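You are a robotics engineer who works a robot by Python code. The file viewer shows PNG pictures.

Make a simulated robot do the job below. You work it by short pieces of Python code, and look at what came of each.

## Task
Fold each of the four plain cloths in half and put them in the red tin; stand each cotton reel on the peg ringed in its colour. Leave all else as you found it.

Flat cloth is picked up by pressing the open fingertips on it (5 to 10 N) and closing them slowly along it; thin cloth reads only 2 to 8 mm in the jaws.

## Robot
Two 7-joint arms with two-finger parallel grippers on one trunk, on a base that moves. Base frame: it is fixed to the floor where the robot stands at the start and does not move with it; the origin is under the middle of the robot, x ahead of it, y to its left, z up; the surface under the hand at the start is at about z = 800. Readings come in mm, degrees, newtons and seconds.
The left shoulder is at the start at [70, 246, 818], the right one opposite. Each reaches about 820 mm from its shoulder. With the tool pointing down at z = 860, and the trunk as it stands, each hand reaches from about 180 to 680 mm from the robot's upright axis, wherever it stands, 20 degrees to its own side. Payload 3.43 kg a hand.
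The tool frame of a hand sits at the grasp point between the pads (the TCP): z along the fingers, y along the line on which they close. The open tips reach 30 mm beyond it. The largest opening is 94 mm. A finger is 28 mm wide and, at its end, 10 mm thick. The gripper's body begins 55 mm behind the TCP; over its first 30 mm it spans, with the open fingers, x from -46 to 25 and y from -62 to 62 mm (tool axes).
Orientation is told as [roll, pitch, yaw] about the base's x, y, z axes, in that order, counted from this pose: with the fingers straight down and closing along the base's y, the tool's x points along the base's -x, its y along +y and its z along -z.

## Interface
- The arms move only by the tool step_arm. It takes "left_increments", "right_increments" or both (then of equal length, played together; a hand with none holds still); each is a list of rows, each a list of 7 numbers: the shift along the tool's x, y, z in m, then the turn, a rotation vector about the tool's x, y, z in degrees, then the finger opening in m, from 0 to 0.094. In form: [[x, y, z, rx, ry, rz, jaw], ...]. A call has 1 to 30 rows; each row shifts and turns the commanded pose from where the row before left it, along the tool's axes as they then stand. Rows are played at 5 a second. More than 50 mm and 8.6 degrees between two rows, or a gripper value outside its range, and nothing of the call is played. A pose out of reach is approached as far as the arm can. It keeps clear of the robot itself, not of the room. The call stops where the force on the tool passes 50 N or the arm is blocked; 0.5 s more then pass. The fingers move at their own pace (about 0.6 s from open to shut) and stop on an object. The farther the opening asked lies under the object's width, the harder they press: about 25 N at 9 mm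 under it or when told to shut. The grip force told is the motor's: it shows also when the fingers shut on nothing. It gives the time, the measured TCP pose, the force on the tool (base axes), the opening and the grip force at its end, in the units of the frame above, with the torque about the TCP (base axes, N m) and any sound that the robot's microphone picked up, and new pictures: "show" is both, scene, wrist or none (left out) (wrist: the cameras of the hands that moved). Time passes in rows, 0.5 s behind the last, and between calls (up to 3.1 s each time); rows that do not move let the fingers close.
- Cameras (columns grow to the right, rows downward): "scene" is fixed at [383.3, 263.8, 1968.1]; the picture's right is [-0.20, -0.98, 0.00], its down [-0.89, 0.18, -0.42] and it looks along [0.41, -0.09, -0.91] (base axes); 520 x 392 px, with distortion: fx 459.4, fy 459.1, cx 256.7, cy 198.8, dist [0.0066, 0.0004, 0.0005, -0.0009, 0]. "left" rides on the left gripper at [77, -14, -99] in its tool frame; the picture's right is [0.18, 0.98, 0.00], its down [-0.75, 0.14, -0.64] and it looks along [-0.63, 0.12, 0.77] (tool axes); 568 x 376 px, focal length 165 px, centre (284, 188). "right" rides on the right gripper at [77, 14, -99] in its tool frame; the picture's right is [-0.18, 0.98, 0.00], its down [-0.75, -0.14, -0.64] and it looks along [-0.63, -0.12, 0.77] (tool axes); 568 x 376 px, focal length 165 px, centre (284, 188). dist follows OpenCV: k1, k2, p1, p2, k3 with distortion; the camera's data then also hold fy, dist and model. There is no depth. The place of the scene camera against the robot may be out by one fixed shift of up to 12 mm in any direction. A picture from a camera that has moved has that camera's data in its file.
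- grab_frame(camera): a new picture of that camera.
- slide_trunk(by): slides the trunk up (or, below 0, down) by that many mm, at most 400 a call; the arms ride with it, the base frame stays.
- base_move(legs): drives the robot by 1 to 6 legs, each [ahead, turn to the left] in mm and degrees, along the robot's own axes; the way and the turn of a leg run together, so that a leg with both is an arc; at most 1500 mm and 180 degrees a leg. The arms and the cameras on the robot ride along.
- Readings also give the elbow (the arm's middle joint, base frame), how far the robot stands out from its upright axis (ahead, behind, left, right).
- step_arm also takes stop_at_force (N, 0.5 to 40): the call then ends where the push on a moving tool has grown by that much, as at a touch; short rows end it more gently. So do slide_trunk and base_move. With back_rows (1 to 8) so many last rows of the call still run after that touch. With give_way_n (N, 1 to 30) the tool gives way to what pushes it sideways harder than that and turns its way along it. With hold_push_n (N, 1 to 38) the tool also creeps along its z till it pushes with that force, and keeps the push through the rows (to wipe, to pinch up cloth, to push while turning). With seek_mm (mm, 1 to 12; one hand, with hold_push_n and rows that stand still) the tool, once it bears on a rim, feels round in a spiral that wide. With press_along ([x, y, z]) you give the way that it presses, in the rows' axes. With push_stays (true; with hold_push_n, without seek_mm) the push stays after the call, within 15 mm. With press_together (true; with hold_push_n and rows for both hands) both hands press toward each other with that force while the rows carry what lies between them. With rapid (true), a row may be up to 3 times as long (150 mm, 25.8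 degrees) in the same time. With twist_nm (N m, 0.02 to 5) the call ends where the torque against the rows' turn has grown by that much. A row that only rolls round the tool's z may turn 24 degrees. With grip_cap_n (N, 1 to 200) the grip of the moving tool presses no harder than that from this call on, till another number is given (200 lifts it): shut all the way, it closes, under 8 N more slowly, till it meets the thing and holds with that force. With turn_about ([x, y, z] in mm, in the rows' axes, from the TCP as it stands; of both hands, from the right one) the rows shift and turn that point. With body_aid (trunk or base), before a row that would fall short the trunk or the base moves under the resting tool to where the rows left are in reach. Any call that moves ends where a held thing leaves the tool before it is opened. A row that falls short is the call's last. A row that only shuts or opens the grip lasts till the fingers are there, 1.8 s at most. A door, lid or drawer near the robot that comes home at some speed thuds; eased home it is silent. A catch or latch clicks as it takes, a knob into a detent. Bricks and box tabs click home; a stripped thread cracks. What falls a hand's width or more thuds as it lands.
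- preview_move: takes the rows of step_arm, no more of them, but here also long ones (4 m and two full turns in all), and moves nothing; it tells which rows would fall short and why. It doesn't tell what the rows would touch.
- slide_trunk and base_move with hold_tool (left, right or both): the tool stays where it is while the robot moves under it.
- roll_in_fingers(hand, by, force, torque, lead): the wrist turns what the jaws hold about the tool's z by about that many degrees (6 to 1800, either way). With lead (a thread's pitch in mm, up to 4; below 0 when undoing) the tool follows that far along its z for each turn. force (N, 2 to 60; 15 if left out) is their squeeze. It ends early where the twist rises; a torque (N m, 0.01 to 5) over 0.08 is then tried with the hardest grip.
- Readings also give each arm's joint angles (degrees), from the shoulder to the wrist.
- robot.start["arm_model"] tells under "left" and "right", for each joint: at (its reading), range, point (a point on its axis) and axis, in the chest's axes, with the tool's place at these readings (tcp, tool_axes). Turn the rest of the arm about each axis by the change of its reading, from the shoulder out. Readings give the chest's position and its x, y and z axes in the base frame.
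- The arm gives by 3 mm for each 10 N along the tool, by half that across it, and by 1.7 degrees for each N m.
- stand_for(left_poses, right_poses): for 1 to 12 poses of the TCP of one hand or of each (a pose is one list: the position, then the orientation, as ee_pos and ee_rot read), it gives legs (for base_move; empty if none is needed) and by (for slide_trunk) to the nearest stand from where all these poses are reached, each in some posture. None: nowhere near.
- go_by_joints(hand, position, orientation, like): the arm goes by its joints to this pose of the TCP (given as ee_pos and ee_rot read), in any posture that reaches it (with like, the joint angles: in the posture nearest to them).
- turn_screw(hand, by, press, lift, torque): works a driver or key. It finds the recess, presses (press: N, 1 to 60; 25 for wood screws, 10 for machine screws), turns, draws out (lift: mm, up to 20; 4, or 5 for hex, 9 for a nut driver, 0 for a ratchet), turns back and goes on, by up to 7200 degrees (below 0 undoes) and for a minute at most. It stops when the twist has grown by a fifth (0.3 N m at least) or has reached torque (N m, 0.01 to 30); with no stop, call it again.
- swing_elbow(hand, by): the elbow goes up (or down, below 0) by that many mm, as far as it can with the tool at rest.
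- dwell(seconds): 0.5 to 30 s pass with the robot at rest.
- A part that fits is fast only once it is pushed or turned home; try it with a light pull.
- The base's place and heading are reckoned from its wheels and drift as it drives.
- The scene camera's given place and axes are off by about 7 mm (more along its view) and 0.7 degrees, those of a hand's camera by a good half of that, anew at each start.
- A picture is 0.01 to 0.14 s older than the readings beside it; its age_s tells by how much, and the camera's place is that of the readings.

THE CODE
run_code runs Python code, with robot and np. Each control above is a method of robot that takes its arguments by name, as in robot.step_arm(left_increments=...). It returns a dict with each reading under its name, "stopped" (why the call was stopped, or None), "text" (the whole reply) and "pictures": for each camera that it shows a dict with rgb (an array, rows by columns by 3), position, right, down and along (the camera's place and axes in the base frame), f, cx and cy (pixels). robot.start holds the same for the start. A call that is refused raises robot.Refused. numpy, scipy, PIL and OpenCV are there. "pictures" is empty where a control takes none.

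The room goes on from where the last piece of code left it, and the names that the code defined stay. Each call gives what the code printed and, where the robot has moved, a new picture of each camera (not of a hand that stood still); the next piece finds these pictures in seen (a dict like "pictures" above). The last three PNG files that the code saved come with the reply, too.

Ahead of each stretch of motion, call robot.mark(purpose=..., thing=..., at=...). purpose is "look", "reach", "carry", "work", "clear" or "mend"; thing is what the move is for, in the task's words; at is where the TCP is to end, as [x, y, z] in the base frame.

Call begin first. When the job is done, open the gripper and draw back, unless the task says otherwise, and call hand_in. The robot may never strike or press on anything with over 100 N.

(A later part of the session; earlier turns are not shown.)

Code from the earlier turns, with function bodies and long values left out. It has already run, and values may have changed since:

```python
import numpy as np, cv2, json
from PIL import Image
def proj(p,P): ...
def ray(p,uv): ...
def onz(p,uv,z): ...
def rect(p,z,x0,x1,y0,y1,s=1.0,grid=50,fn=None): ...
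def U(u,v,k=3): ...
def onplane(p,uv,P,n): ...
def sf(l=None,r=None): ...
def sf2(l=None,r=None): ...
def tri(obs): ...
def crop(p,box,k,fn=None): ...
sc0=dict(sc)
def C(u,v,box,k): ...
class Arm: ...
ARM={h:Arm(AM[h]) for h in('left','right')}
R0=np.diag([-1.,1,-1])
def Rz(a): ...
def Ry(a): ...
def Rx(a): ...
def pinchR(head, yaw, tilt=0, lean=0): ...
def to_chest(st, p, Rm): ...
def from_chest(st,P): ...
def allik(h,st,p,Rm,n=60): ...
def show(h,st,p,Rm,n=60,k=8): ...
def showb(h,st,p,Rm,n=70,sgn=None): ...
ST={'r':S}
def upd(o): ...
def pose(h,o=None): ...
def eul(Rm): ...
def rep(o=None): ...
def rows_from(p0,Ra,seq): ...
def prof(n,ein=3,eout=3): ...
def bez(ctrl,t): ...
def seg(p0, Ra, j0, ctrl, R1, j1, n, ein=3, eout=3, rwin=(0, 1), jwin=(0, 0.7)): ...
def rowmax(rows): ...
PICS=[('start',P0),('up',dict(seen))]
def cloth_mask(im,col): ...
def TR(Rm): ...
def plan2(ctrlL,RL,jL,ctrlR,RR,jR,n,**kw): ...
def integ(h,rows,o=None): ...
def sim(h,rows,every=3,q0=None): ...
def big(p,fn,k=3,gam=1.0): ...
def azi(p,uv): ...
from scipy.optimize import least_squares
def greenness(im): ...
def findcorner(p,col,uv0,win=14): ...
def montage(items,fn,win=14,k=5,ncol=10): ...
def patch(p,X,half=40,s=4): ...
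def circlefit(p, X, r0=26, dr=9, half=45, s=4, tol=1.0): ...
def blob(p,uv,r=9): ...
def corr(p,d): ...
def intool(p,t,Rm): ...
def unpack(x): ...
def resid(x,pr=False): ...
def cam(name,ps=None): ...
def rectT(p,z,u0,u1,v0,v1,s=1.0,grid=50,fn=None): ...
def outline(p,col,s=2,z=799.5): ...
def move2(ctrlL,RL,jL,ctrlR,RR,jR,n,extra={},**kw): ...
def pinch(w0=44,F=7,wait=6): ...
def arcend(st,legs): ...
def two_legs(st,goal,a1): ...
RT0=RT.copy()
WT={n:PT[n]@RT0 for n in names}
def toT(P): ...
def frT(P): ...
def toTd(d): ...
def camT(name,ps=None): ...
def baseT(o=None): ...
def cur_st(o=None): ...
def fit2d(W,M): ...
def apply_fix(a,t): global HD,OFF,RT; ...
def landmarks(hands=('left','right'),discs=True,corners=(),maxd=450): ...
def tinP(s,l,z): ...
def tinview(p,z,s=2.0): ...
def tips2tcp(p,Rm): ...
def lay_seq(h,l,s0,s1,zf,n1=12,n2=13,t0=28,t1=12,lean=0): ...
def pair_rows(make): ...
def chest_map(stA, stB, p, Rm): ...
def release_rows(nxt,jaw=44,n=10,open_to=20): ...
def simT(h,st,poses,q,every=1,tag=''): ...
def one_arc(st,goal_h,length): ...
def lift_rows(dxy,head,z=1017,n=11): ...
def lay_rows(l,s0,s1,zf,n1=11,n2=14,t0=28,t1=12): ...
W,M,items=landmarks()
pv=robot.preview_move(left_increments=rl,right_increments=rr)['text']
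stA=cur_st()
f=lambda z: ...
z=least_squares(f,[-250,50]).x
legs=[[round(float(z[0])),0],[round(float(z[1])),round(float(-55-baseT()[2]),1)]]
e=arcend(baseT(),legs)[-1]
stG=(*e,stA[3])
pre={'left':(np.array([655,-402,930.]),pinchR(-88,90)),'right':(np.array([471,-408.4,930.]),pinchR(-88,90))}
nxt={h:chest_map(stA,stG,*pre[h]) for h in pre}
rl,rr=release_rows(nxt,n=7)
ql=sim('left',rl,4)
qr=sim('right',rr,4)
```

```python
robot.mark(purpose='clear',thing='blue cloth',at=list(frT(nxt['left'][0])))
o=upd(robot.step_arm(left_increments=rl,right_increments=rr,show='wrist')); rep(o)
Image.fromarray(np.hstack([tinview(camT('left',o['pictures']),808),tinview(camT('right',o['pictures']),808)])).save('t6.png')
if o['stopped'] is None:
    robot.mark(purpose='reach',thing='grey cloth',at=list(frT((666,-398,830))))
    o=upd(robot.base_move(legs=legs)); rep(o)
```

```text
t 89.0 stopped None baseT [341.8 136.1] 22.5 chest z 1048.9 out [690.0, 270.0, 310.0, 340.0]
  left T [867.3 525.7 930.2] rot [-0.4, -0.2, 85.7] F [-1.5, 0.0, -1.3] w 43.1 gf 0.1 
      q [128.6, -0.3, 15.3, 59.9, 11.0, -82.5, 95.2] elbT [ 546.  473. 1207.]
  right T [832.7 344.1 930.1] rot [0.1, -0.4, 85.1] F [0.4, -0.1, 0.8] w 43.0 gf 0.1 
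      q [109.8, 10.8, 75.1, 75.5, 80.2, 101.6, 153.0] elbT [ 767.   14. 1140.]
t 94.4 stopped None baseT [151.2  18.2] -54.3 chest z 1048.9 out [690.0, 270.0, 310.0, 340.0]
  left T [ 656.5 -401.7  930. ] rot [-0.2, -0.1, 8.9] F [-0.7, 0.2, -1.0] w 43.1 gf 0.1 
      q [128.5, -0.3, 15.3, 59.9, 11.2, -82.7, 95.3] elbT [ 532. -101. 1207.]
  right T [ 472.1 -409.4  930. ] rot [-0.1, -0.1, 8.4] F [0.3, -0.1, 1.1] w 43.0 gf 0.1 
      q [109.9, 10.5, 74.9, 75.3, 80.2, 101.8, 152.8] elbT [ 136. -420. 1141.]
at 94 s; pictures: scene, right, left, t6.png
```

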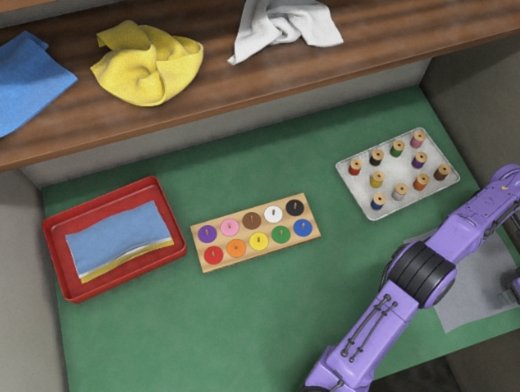

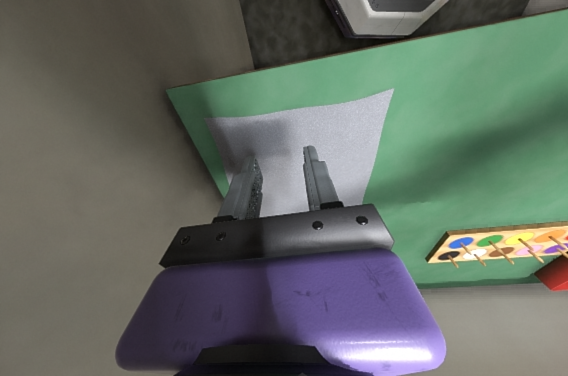

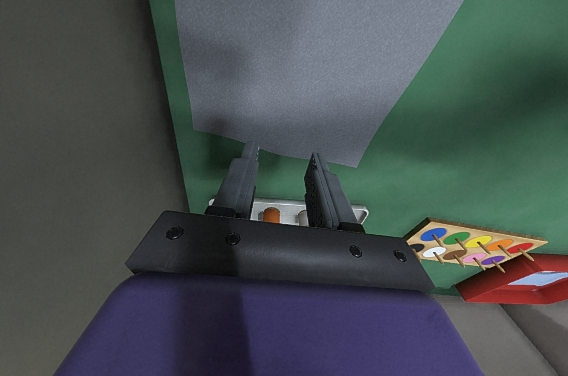

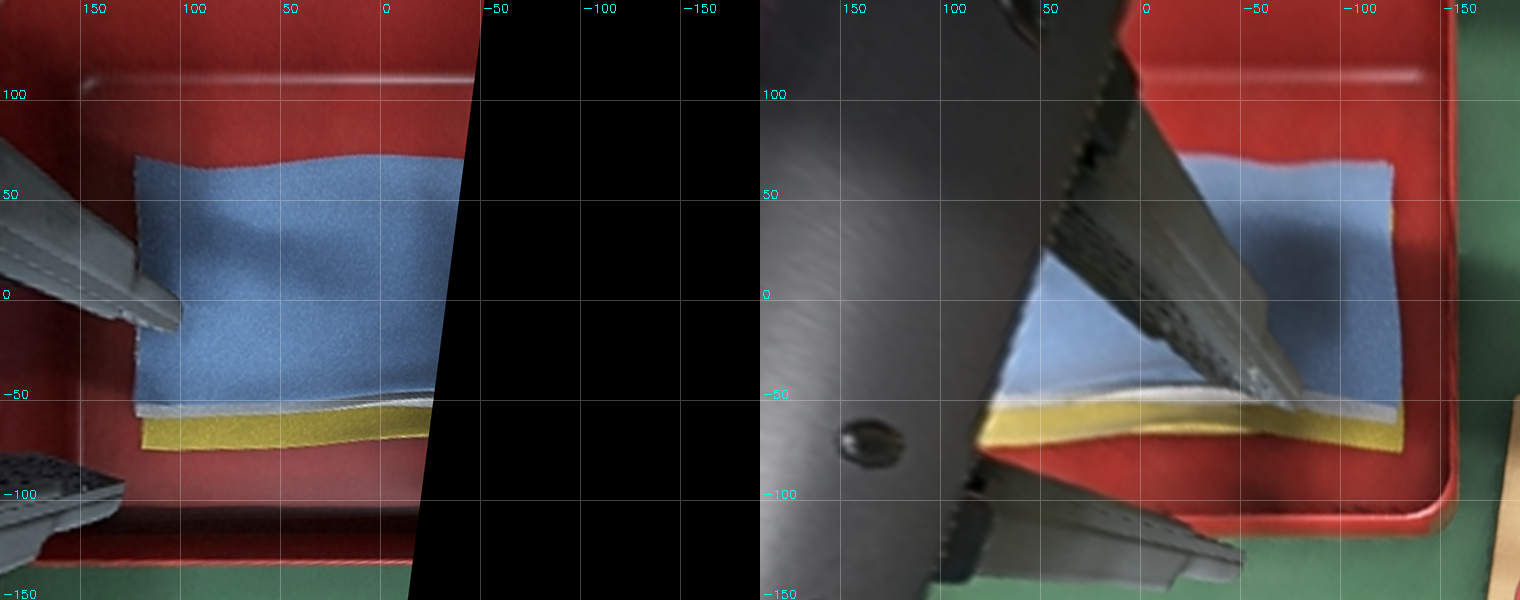

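```python
W,M,items=landmarks(corners=('grey',))
for w,m,i in zip(W,M,items): print(i[2],w[:2],(m-w)[:2])
if items: montage(items,'m4.png')
Image.fromarray(np.hstack([rect(camT(h),799.5,400,740,-570,-230,2.2) for h in('left','right')])).save('g1.png')
```

```text
0l grey0 [ 695.6 -271.5] [2.6 1.1]
1l grey1 [ 690.8 -520.8] [3.6 0.5]
2r grey0 [ 695.6 -271.5] [17.8 11.4]
3r grey1 [ 690.8 -520.8] [-30.6  27.6]
4r grey2 [ 440.7 -514. ] [ 2.9 -3.1]
5r grey3 [ 443.8 -264.4] [ 2.3 -2.4]
at 94 s; pictures: m4.png, g1.png
```

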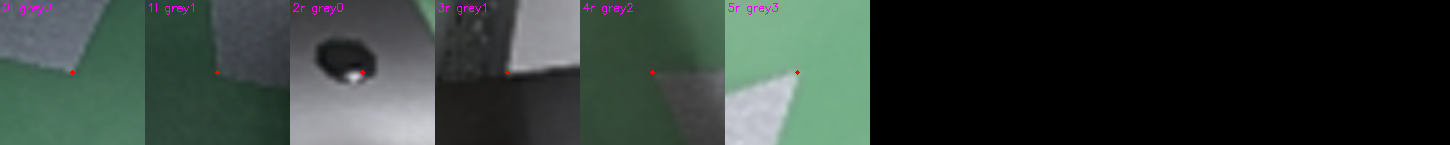

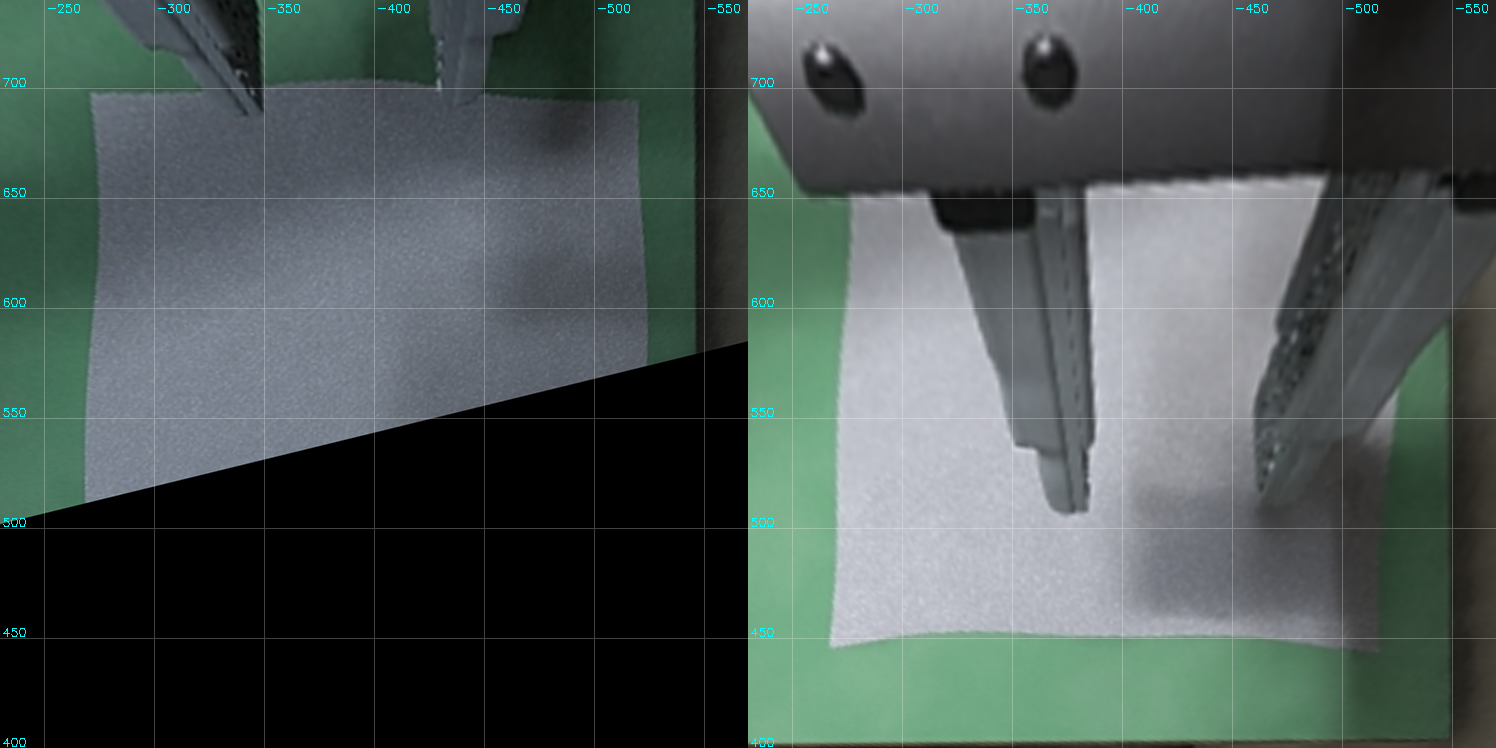

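```python
rl,rr=plan2([(668,-397.3,880),(668,-397.3,834.5)],pinchR(-91.3,90),44,[(486,-393.3,880),(486,-393.3,834.5)],pinchR(-91.3,90),44,6)
pv=robot.preview_move(left_increments=rl,right_increments=rr)['text']; print(pv); sim('right',rr)
if pv.startswith('every row'):
    o=upd(robot.step_arm(left_increments=rl,right_increments=rr)); rep(o)
    if o['stopped'] is None:
        robot.mark(purpose='work',thing='grey cloth',at=list(frT((668,-397,831))))
        o=pinch(wait=5); rep(o)
```

```text
every row is in reach
   right 0 True [109.  10.  75.  75.  80. 101. 154.] elb [ 139. -420. 1137.] wr [ 474. -407. 1114.] tcp [ 474. -407.  924.]
   right 3 True [102.   7.  73.  75.  77.  94. 162.] elb [ 155. -420. 1102.] wr [ 485. -394. 1046.] tcp [ 485. -394.  856.]
   right 5 True [100.   7.  73.  75.  77.  92. 164.] elb [ 158. -421. 1090.] wr [ 486. -393. 1025.] tcp [ 486. -393.  834.]
t 96.1 stopped None baseT [151.2  18.3] -54.2 chest z 1048.9 out [690.0, 270.0, 310.0, 320.0]
  left T [ 668.4 -396.9  834.7] rot [-0.1, 0.1, 5.3] F [-0.4, 0.5, -0.8] w 43.1 gf 0.1 
      q [119.4, 0.0, 13.2, 60.5, 6.4, -70.8, 86.3] elbT [ 547. -117. 1166.]
  right T [ 486.3 -393.   834.5] rot [-0.1, 0.2, 5.0] F [-0.1, 0.0, 1.6] w 43.0 gf 0.1 
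      q [99.8, 6.8, 72.7, 74.2, 76.4, 92.8, 163.3] elbT [ 159. -420. 1090.]
t 101.0 stopped None baseT [151.2  18.3] -54.2 chest z 1048.9 out [690.0, 270.0, 310.0, 320.0]
  left T [ 667.6 -396.3  831.1] rot [-0.2, -0.1, 4.9] F [0.2, 1.4, 7.0] w 1.9 gf 24.9 
      q [119.0, -0.1, 13.0, 60.6, 6.2, -70.0, 85.6] elbT [ 548. -119. 1164.]
  right T [ 485.9 -392.3  831.4] rot [-0.2, 0.1, 4.8] F [-1.1, -0.9, 6.7] w 1.9 gf 25.1 
      q [99.4, 6.7, 72.6, 74.0, 76.1, 92.5, 163.7] elbT [ 160. -420. 1088.]
at 101 s; pictures: scene, right, left
```

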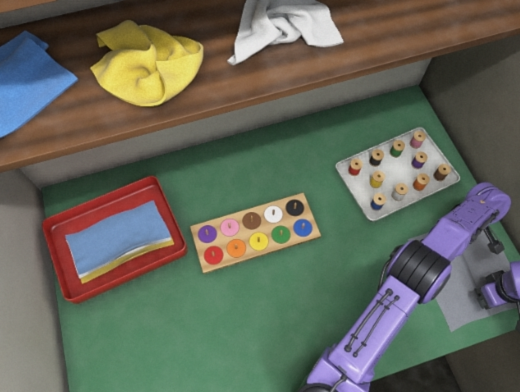

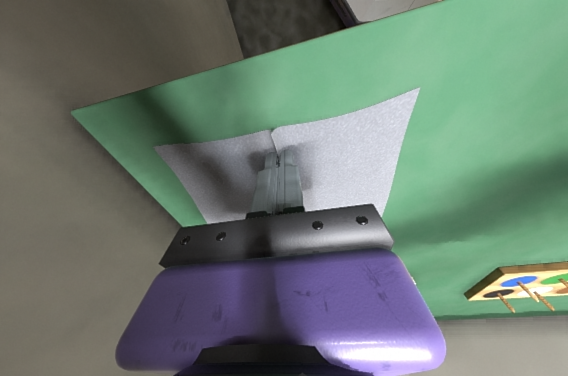

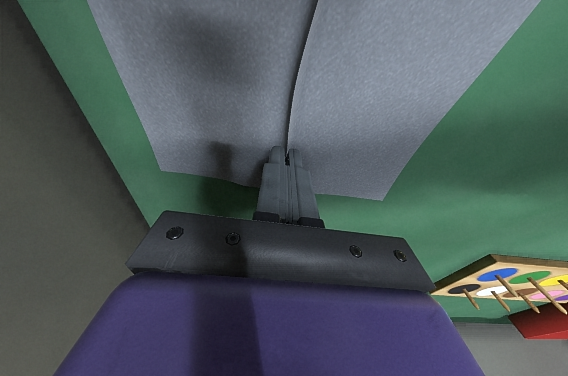

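```python
a_,t_,res=fit2d(W[[0,1,4,5]],M[[0,1,4,5]]); print(a_,t_); 
rl,rr=lift_rows((-32,-18),-82); print(rowmax(rl),rowmax(rr)); ql=sim('left',rl,5); qr=sim('right',rr,5)
pv=robot.preview_move(left_increments=rl,right_increments=rr)['text']; print(pv)
if pv.startswith('every row'):
    robot.mark(purpose='work',thing='grey cloth',at=list(frT((635,-400,1013))))
    o=upd(robot.step_arm(left_increments=rl,right_increments=rr)); rep(o)
    apply_fix(0,np.array([2.8,-1.0,0]))
    b=baseT(); f=lambda z:(arcend(b,[[z[0],22-b[2]],[z[1],0]])[-1,:2]-[348,136])
    z=least_squares(f,[-60,250]).x; legs=[[round(float(z[0])),round(float(22-b[2]),1)],[round(float(z[1])),0]]; print(legs)
    for h in ARM:
        pts=ARM[h].fk(o[h+'_joint angles'])[2][[1,3,5]]; allp=np.array([from_chest((*s,1048),pts) for s in arcend(b,legs)])
        print(h,'v min',allp[:,:,1].min(0),'v max',allp[:,:,1].max(0),'end',allp[-1,2])
```

```text
0.4994539739865218 [-0.6 -5.9  0. ]
(np.float64(26.1), np.float64(3.1), 11) (np.float64(26.9), np.float64(3.1), 11)
   left 0 True [120.  -0.  13.  61.   6. -71.  86.] elb [ 546. -116. 1167.] wr [ 668. -396. 1026.] tcp [ 668. -396.  836.]
   left 5 True [129.   1.  15.  58.  12. -86.  91.] elb [ 535.  -96. 1208.] wr [ 666. -396. 1135.] tcp [ 666. -397.  945.]
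   left 10 True [135.  -2.  16.  56.  19. -96. 106.] elb [ 511.  -89. 1234.] wr [ 635. -400. 1207.] tcp [ 635. -400. 1017.]
   right 0 True [100.   7.  73.  74.  76.  93. 164.] elb [ 158. -419. 1091.] wr [ 486. -392. 1026.] tcp [ 486. -392.  836.]
   right 5 True [111.   7.  76.  72.  80. 104. 156.] elb [ 149. -408. 1146.] wr [ 485. -392. 1135.] tcp [ 485. -393.  945.]
   right 10 True [119.  12.  75.  71.  83. 112. 137.] elb [ 120. -408. 1182.] wr [ 455. -425. 1207.] tcp [ 455. -425. 1017.]
every row is in reach
t 103.7 stopped None baseT [151.2  18.3] -54.2 chest z 1048.9 out [680.0, 270.0, 310.0, 350.0]
  left T [ 635.2 -400.4 1012.6] rot [0.2, 0.1, 14.2] F [0.4, 1.4, -0.8] w 1.9 gf 24.9 
      q [135.3, -2.9, 14.7, 56.3, 20.5, -95.7, 105.6] elbT [ 509.  -91. 1234.]
  right T [ 455.  -426.1 1013.4] rot [0.3, 0.1, 14.3] F [0.4, 0.5, 1.0] w 1.9 gf 25.3 
      q [118.3, 12.0, 75.5, 71.3, 82.3, 112.0, 137.1] elbT [ 120. -411. 1179.]
[[-58, 76.7], [271, 0]]
left v min [ 122.8  -64.5 -365.5] v max [390.5 453.7 504.1] end [ 866.7  504.1 1202. ]
right v min [-220.2 -408.4 -403.6] v max [-66.2   0.6 322.1] end [ 850.5  322.1 1203.1]
at 104 s; pictures: scene, right, left
```

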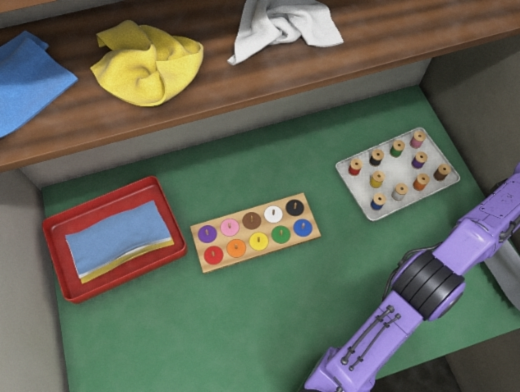

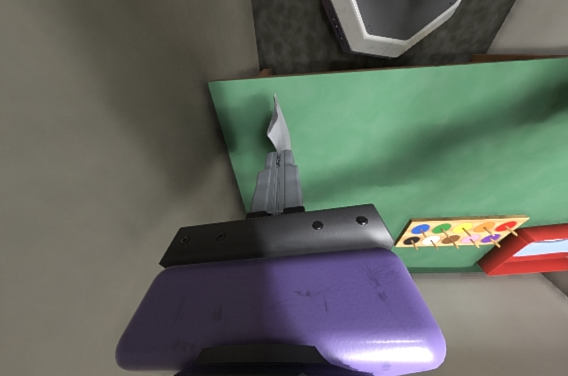

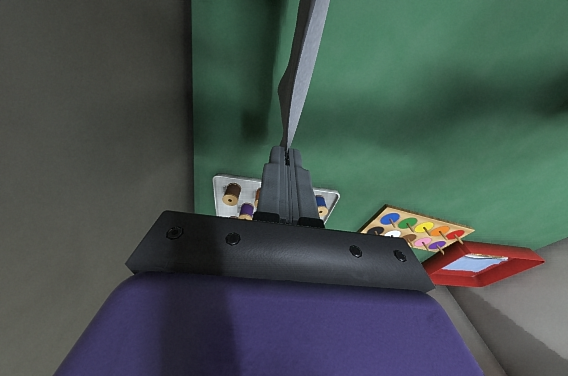

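```python
robot.mark(purpose='carry',thing='grey cloth',at=list(frT((867,504,1013))))
o=upd(robot.base_move(legs=legs)); rep(o)
```

```text
t 109.6 stopped None baseT [358.2 130.8] 21.8 chest z 1048.9 out [680.0, 270.0, 310.0, 350.0]
  left T [ 878.8  495.5 1011.7] rot [0.3, 0.2, 90.2] F [-0.4, -0.8, -0.6] w 1.9 gf 25.4 
      q [135.1, -2.9, 14.7, 56.1, 20.7, -95.8, 105.5] elbT [ 547.  449. 1233.]
  right T [ 860.1  313.9 1012.5] rot [0.2, -0.4, 90.2] F [-0.6, 1.5, 1.2] w 1.9 gf 25.1 
      q [118.2, 12.5, 75.8, 71.9, 82.3, 111.4, 137.7] elbT [ 764.   -9. 1179.]
at 110 s; pictures: scene, right, left
```

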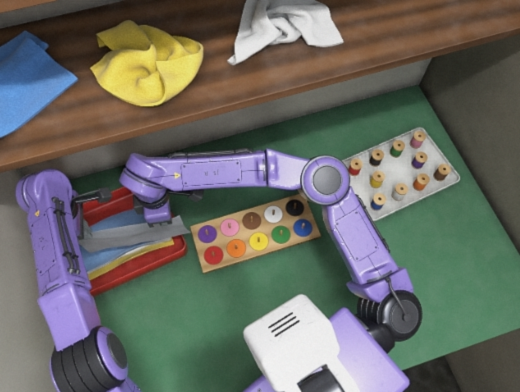

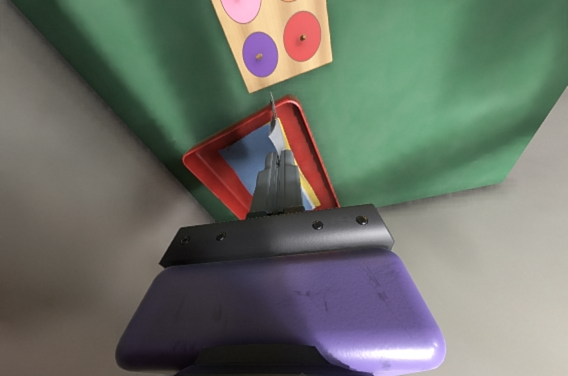

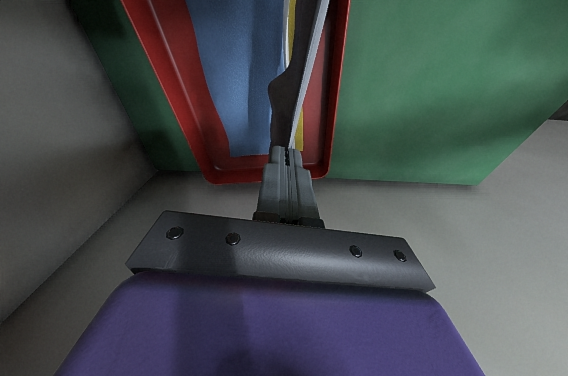

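```python
W,M,items=landmarks()
for w,m,i in zip(W,M,items): print(i[2],w[:2],(m-w)[:2])
Image.fromarray(np.hstack([tinview(camT('left'),849),tinview(camT('right'),849)])).save('t7.png')
rl,rr=lay_rows(-4,90,-34,809,n1=12)
print(rowmax(rl),rowmax(rr)); sim('left',rl,5); sim('right',rr,5); print(robot.preview_move(left_increments=rl,right_increments=rr)['text'])
```

```text
0r d_purple [871.5 220.5] [-4.6 10.7]
1r d_red [809.6 220.7] [-4.7  9.3]
(np.float64(19.5), np.float64(4.5), 26) (np.float64(23.6), np.float64(4.5), 26)
   left 0 True [135.  -3.  14.  56.  20. -95. 105.] elb [ 549.  448. 1233.] wr [ 880.  496. 1202.] tcp [ 882.  497. 1012.]
   left 5 True [130.  -3.  12.  48.  16. -76. 103.] elb [ 563.  456. 1212.] wr [ 892.  522. 1194.] tcp [ 949.  527. 1013.]
   left 10 True [122.  -4.   9.  45.  12. -57.  99.] elb [ 583.  462. 1176.] wr [ 907.  536. 1130.] tcp [996. 548. 962.]
   left 15 True [129.  -3.   8.  62.  10. -47.  96.] elb [ 565.  461. 1207.] wr [ 876.  531. 1101.] tcp [959. 543. 931.]
   left 20 True [130.  -2.   7.  72.  10. -48.  96.] elb [ 560.  461. 1214.] wr [ 853.  528. 1065.] tcp [910. 536. 883.]
   left 25 True [130.  -2.   7.  76.  10. -48.  97.] elb [ 562.  461. 1211.] wr [ 841.  527. 1036.] tcp [880. 532. 850.]
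   right 0 True [118.  12.  75.  71.  82. 111. 137.] elb [ 764.   -5. 1179.] wr [ 863.  315. 1203.] tcp [ 864.  315. 1013.]
   right 5 True [116.   3.  71.  54.  74. 101. 125.] elb [ 755.   38. 1166.] wr [ 901.  339. 1192.] tcp [ 958.  345. 1010.]
   right 10 True [107.  -3.  69.  42.  69.  87. 123.] elb [ 756.   69. 1124.] wr [ 932.  355. 1130.] tcp [1020.  367.  962.]
   right 15 True [108.   3.  68.  58.  67.  86. 134.] elb [ 768.   43. 1128.] wr [ 901.  351. 1102.] tcp [984. 362. 931.]
   right 20 True [105.   6.  69.  66.  69.  87. 138.] elb [ 776.   32. 1116.] wr [ 878.  347. 1065.] tcp [935. 355. 883.]
   right 25 True [102.   7.  70.  70.  71.  88. 139.] elb [ 781.   28. 1102.] wr [ 866.  346. 1036.] tcp [905. 351. 850.]
every row is in reach
at 111 s; pictures: scene, t7.png
```

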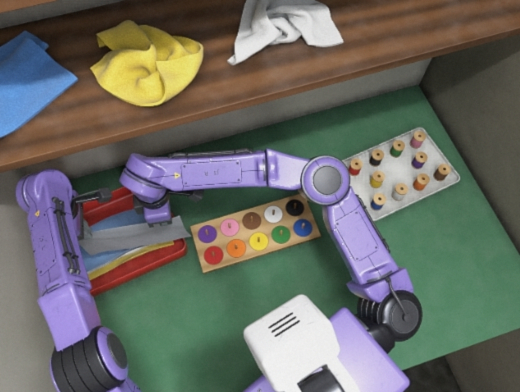

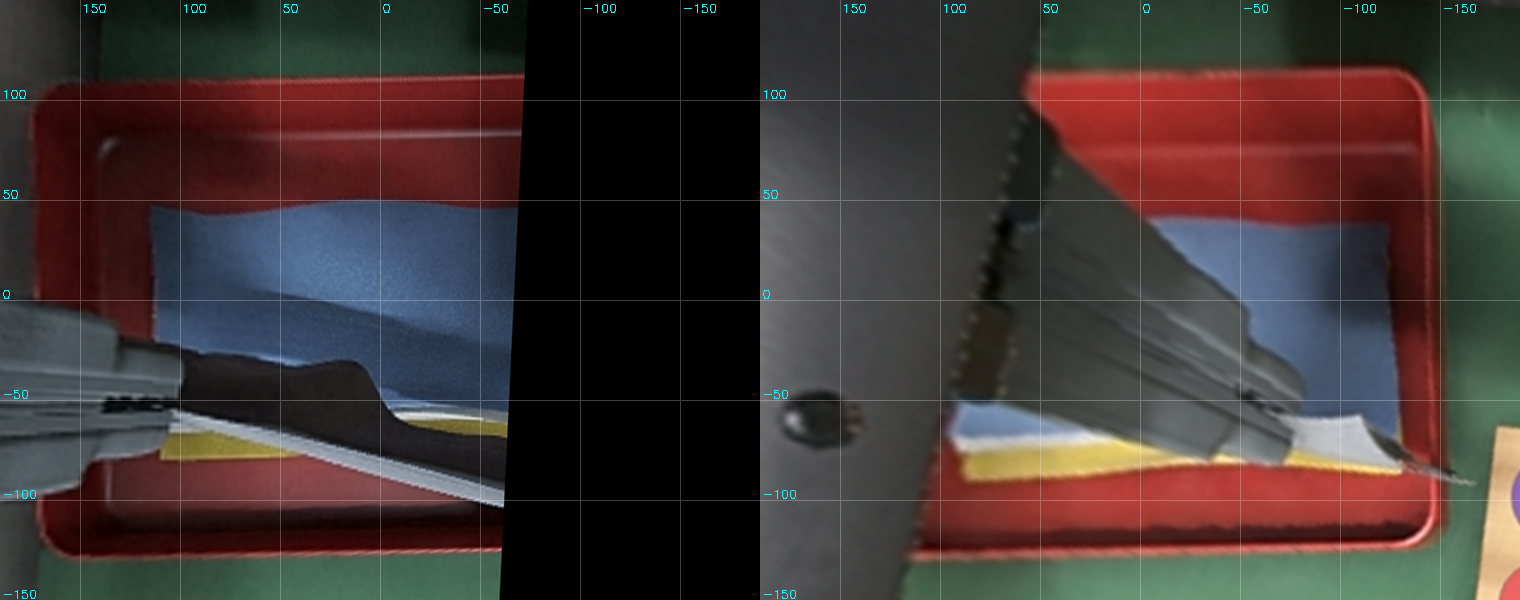

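```python
c=np.array([840.5,220.6,0]); apply_fix(0.85,c+[-4.6,10.0,0]-Rz(0.85)@c)
Image.fromarray(np.hstack([tinview(camT('left'),849),tinview(camT('right'),849)])).save('t8.png')
rl,rr=lay_rows(-4,90,-39,810,n1=11)
pv=robot.preview_move(left_increments=rl,right_increments=rr)['text']; print(pv,rowmax(rl),rowmax(rr))
if pv.startswith('every row'):
    robot.mark(purpose='carry',thing='grey cloth',at=list(frT(tinP(-45,87,851))))
    o=upd(robot.step_arm(left_increments=rl,right_increments=rr)); rep(o)
```

```text
every row is in reach (np.float64(21.1), np.float64(5.2), 25) (np.float64(26.4), np.float64(5.2), 25)
t 116.9 stopped None baseT [361.3 127.9] 21.8 chest z 1048.9 out [660.0, 270.0, 310.0, 320.0]
  left T [875.3 531.1 852.6] rot [-11.9, 0.0, 104.6] F [-0.8, -1.0, -0.2] w 1.9 gf 24.9 
      q [131.8, -1.7, 5.1, 79.6, 11.0, -47.0, 94.5] elbT [ 562.  456. 1220.]
  right T [899.1 349.8 852.1] rot [-12.0, 0.1, 104.8] F [-0.5, 1.2, 1.2] w 1.9 gf 25.2 
      q [102.3, 5.3, 70.4, 69.4, 70.4, 88.6, 139.7] elbT [ 778.   25. 1101.]
at 117 s; pictures: scene, right, left, t8.png
```

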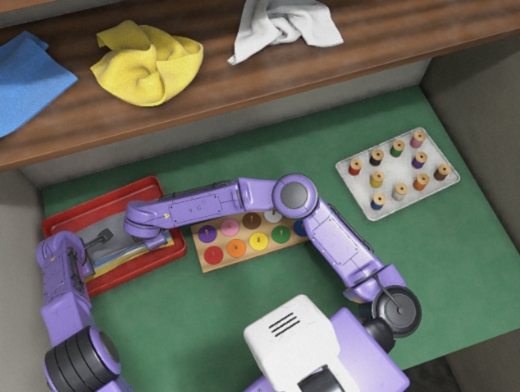

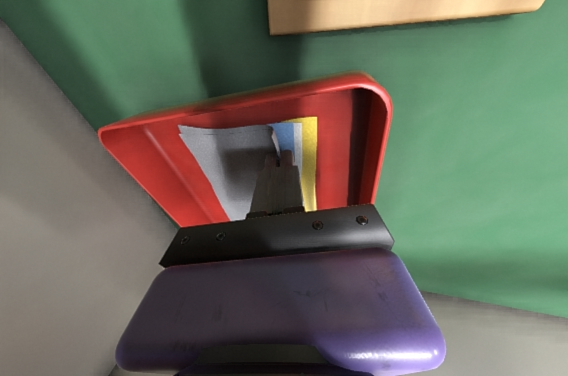

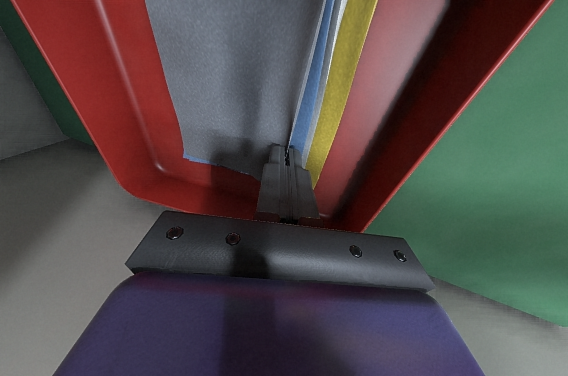

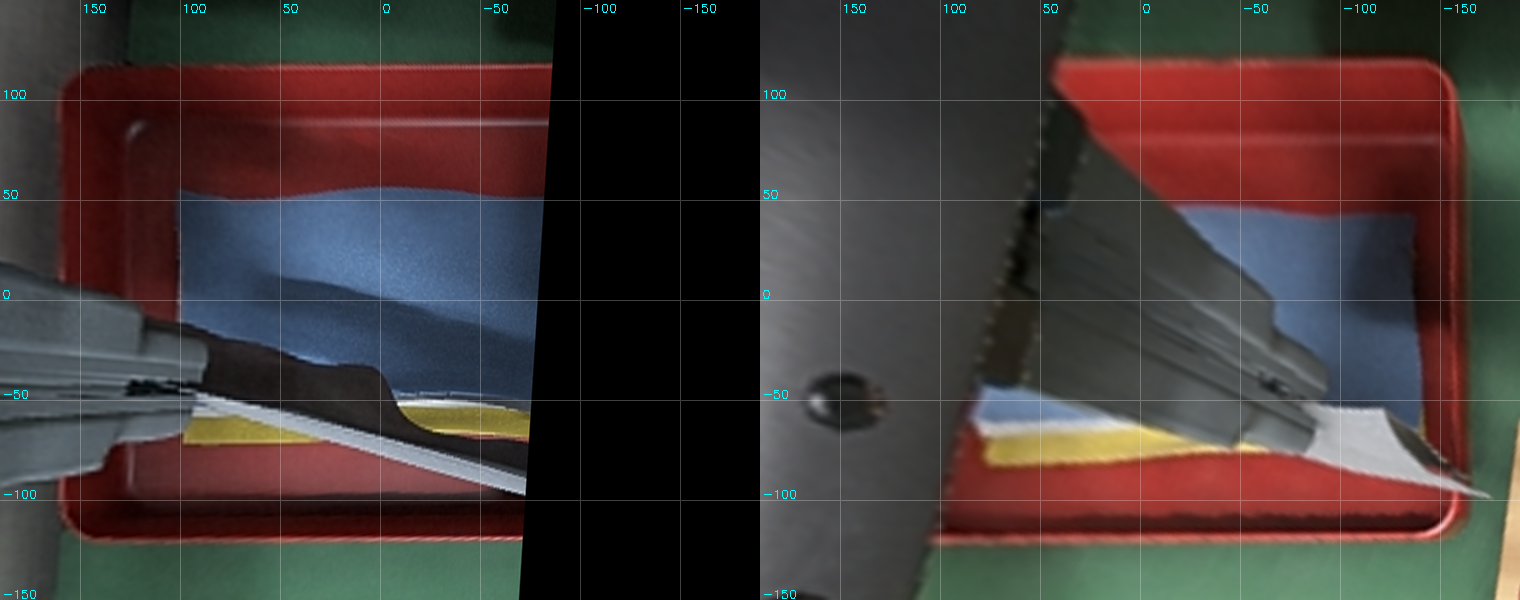

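```python
def camW(name,ps):   # pictures taken before the base moved
    p=cam(name,ps); q=dict(p)
    for k in('position','right','down','along'): q[k]=p[k]@RT0
    return q
scT=camW('scene',{'scene':sc0}); RY=camW('right',dict(PICS)['liftY']); LY=camW('left',dict(PICS)['liftY'])
crop(RY,(0,0,190,175),7,'r1.png'); crop(LY,(15,5,200,215),6,'r2.png')
bx=(325,118)
HOLE={k:C(*q,bx,10) for k,q in {'red':(316,458),'black':(532,363),'green':(742,270),'pink':(948,178),'purple':(965,387),'brown':(1196,510),'orange':(985,607),'white':(769,706),'blue':(548,807),'yellow':(540,580)}.items()}
for k,uv in HOLE.items(): print(k,onz(scT,uv,845),proj(RY,onz(scT,uv,845)))
```

```text
red [ 930.7 -229.9  845. ] [ 79.7 146. ]
black [ 940.  -299.8  845. ] [ 29.2 105.4]
green [ 949.5 -369.1  845. ] [-41.4  48.8]
pink [ 959.1 -438.6  845. ] [-148.4  -36.8]
purple [ 895.  -411.7  845. ] [-63.5 -16.9]
brown [ 839.6 -454.3  845. ] [ -95.8 -115.5]
orange [ 830.4 -385.1  845. ] [13.8  0.5]
white [ 821.2 -315.7  845. ] [82.2 73. ]
blue [ 812.2 -246.2  845. ] [128.9 122.6]
yellow [ 876. -273.  845.] [ 80.6 114.3]
at 117 s; pictures: r1.png, r2.png
```

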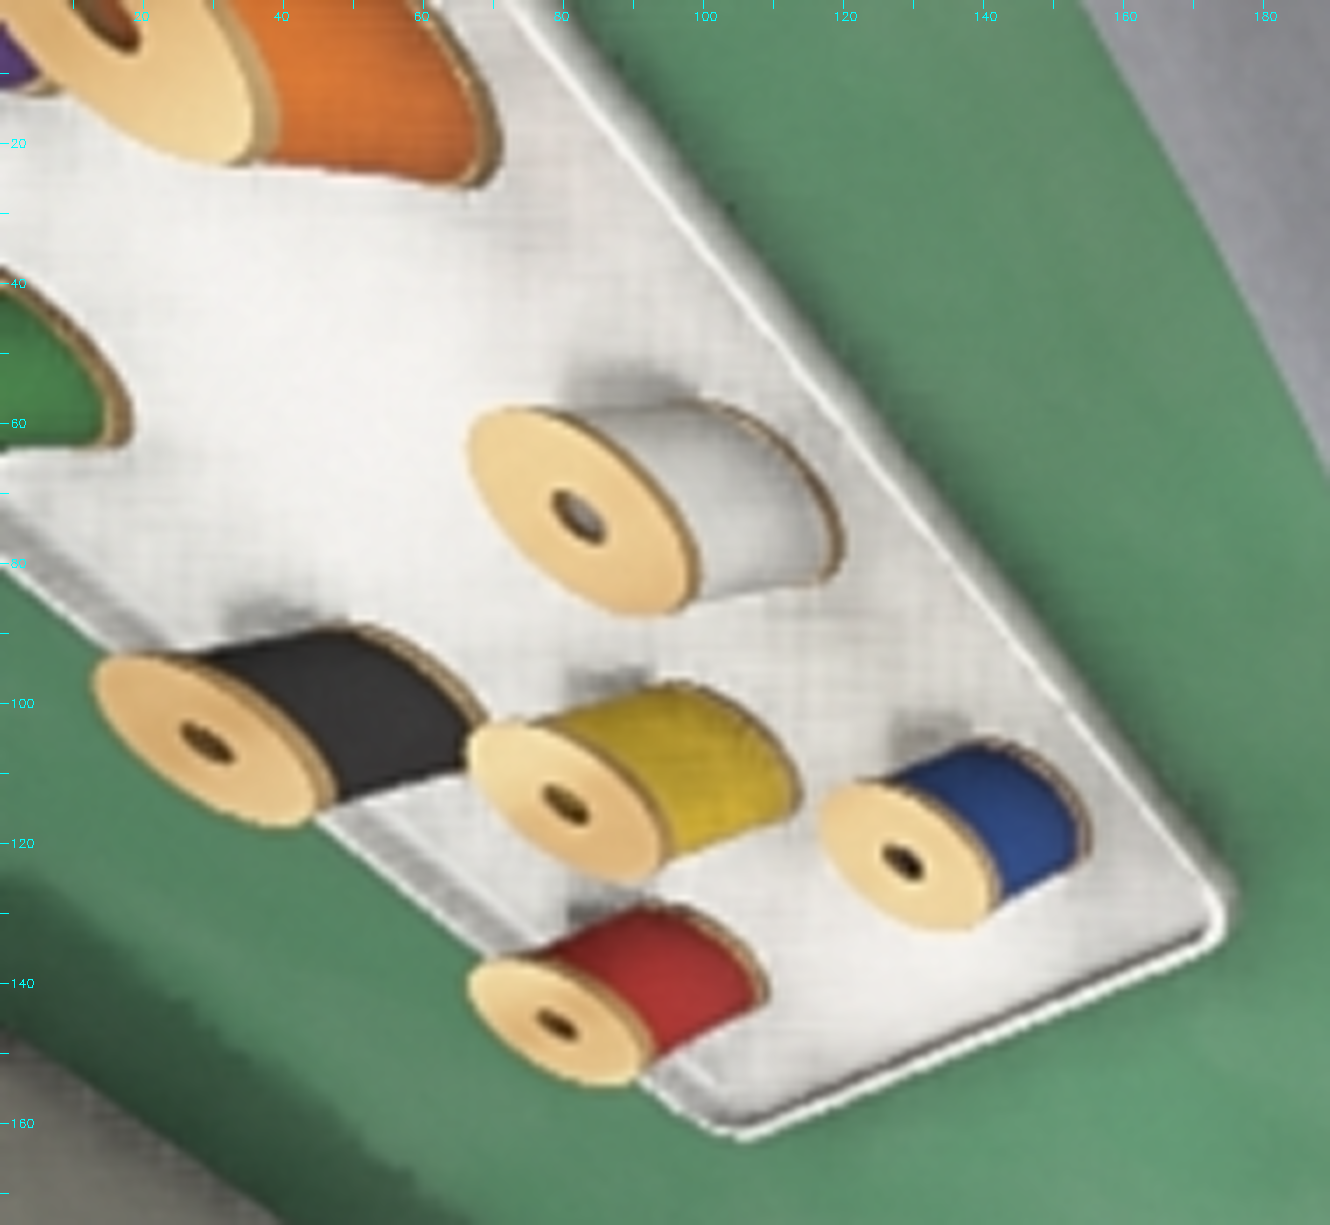

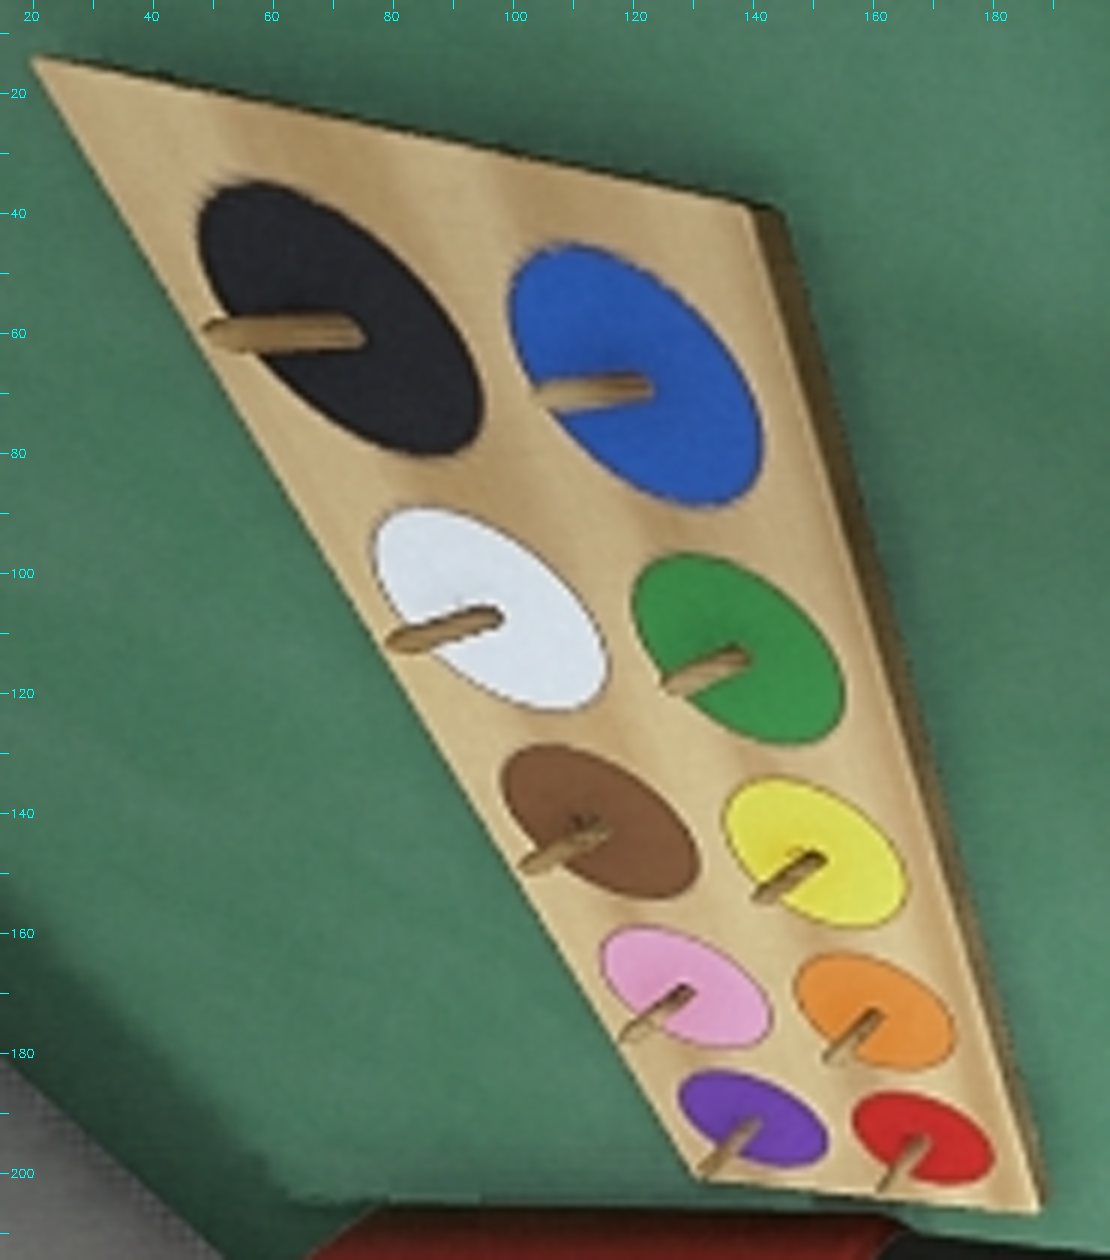

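```python
def height_on(p,uv,X):
    zs=np.arange(790,880,0.1); P=np.c_[np.full_like(zs,X[0]),np.full_like(zs,X[1]),zs]; d=np.linalg.norm(proj(p,P)-uv,axis=1); return zs[d.argmin()].round(1),d.min().round(1)
for k,q in {'black':(202,331),'white':(386,644),'brown':(520,868),'blue':(530,397),'green':(660,690)}.items():
    print('peg',k,height_on(LY,C(*q,(15,5),6),WT['d_'+k]))
REEL={}
for k,uv in HOLE.items(): REEL[k]=onz(scT,uv,845)
for k,q in {'white':(579,517),'black':(207,741),'yellow':(566,805),'blue':(903,862),'red':(557,1025)}.items():
    X,r=tri([(scT,HOLE[k]),(RY,C(*q,(0,0),7))]); o_=circlefit(RY,X,r0=16.5,dr=4,half=25,tol=0.5); print(k,X,r,o_)
def drawreel(p,X,r,z0,z1,im,box,k):
    an=np.linspace(0,2*np.pi,60)
    for z,rr in((z0,r),(z1,r),(z1,4)):
        uv=proj(p,np.c_[X[0]+rr*np.cos(an),X[1]+rr*np.sin(an),np.full(60,z)])
        for q in uv: cv2.circle(im,(int((q[0]-box[0]+0.5)*k),int((q[1]-box[1]+0.5)*k)),1,(0,0,255),-1)
im=crop(RY,(0,0,190,175),7)
for k in('white','black','yellow','blue','red'): drawreel(RY,REEL[k],17,802,845,im,(0,0),7)
Image.fromarray(im).save('r3.png')
PEG={k[2:]:v for k,v in WT.items() if k.startswith('d_')}
stA=cur_st(); q0=np.array(ST['r']['right_joint angles'])
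def yawR(y): return Rz(y)@R0
def lin(p0,y0,p1,y1,n=12): return [(np.array(p0)+(np.array(p1)-p0)*a,yawR(y0+(y1-y0)*a)) for a in np.linspace(0,1,n)[1:]]
q=simT('right',stA,lin((880,340,930),90,(840,60,960),70)+lin((840,60,960),70,(812,-246,840),20),q0,every=100)
for k in REEL:
    q1=simT('right',stA,lin((812,-246,900),20,(*REEL[k][:2],840),20),q,every=100,tag='reel '+k) if 0 else None
    A=ARM['right']; qq=q.copy(); 
    for nm,p,y in(('reel',REEL[k],20),('peg',PEG[k],70)):
        for pp,Rm in lin((812,-246,900),20,(*p[:2],845),y) if nm=='reel' else lin((*REEL[k][:2],900),20,(*p[:2],855),y):
            qq,ok=A.ik(*to_chest(stA,pp,Rm),qq)
        print(k,nm,ok,qq.round(),'elb',from_chest(stA,A.fk(qq)[2][3]).round())
```

```text
peg black (np.float64(843.5), np.float64(0.5))
peg white (np.float64(843.9), np.float64(0.7))
peg brown (np.float64(843.3), np.float64(0.7))
peg blue (np.float64(844.3), np.float64(0.2))
peg green (np.float64(844.1), np.float64(0.2))
white [ 820.9 -315.3  845.7] [array([-0.,  0.]), array([-0.1, -0. ])] (array([ 820.8, -315.2,  845.7]), np.float64(16.90629286145492), np.int64(72))
black [ 940.  -299.8  845. ] [array([ 0., -0.]), array([0., 0.])] (array([ 940.9, -299.3,  845. ]), np.float64(17.12508191961155), np.int64(80))
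yellow [ 875.7 -272.7  845.8] [array([ 0., -0.]), array([0.1, 0. ])] (array([ 875.5, -272.9,  845.8]), np.float64(16.989852118872275), np.int64(55))
blue [ 812.1 -246.1  845.5] [array([ 0. , -0.1]), array([0.1, 0. ])] (array([ 811.7, -246.3,  845.5]), np.float64(16.88987668815677), np.int64(62))
red [ 930.7 -230.   845.5] [array([ 0.1, -0.1]), array([0.3, 0.1])] (array([ 931.2, -230.3,  845.5]), np.float64(17.18656959244835), np.int64(73))
    right 0 True [110.  11.  74.  72.  80. 103. 137.] elb [ 779.   -6. 1139.] wr [ 876.  315. 1123.]
    right 21 True [122. 123.  66. 124.  33. 127. 139.] elb [ 501. -356.  968.] wr [ 812. -246. 1030.]
red reel True [130.  97.  51. 100.  49. 112. 149.] elb [ 616. -347. 1028.]
red peg True [ 96.  34.  83. 107.  61. 103. 171.] elb [ 799. -114. 1071.]
black reel True [128.  99.  55.  90.  48. 113. 137.] elb [ 608. -350. 1024.]
black peg True [123.  77.  54. 121.  63. 100. 141.] elb [ 687. -306. 1082.]
green reel True [126.  97.  57.  77.  49. 111. 125.] elb [ 614. -348. 1030.]
green peg True [123.  69.  55. 130.  67.  95. 159.] elb [ 711. -282. 1103.]
pink reel True [122.  90.  55.  57.  57. 107. 114.] elb [ 639. -338. 1047.]
pink peg True [112.  40.  63. 105.  78.  89. 163.] elb [ 781. -154. 1127.]
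purple reel True [122. 108.  67.  82.  40. 118. 116.] elb [ 565. -359. 1005.]
purple peg True [108.  29.  68.  95.  78.  90. 164.] elb [ 793.  -97. 1120.]
brown reel True [116. 117.  75.  85.  36. 121. 107.] elb [ 519. -362.  994.]
brown peg True [115.  52.  61. 112.  74.  91. 158.] elb [ 759. -212. 1119.]
orange reel True [117. 122.  74. 101.  34. 124. 117.] elb [ 500. -360.  983.]
orange peg False [109.  44.  69. 117.  72.  92. 172.] elb [ 779. -169. 1115.]
white reel True [119. 124.  71. 114.  33. 127. 127.] elb [ 493. -357.  975.]
white peg True [119.  64.  57. 117.  70.  94. 151.] elb [ 727. -263. 1107.]
blue reel True [121. 123.  67. 124.  33. 128. 139.] elb [ 502. -356.  970.]
blue peg True [127.  85.  52. 134.  58. 105. 145.] elb [ 658. -327. 1063.]
yellow reel True [125. 111.  62. 108.  38. 122. 138.] elb [ 554. -358.  990.]
yellow peg True [118.  55.  60. 125.  73.  90. 168.] elb [ 750. -225. 1123.]
at 117 s; pictures: r3.png
```

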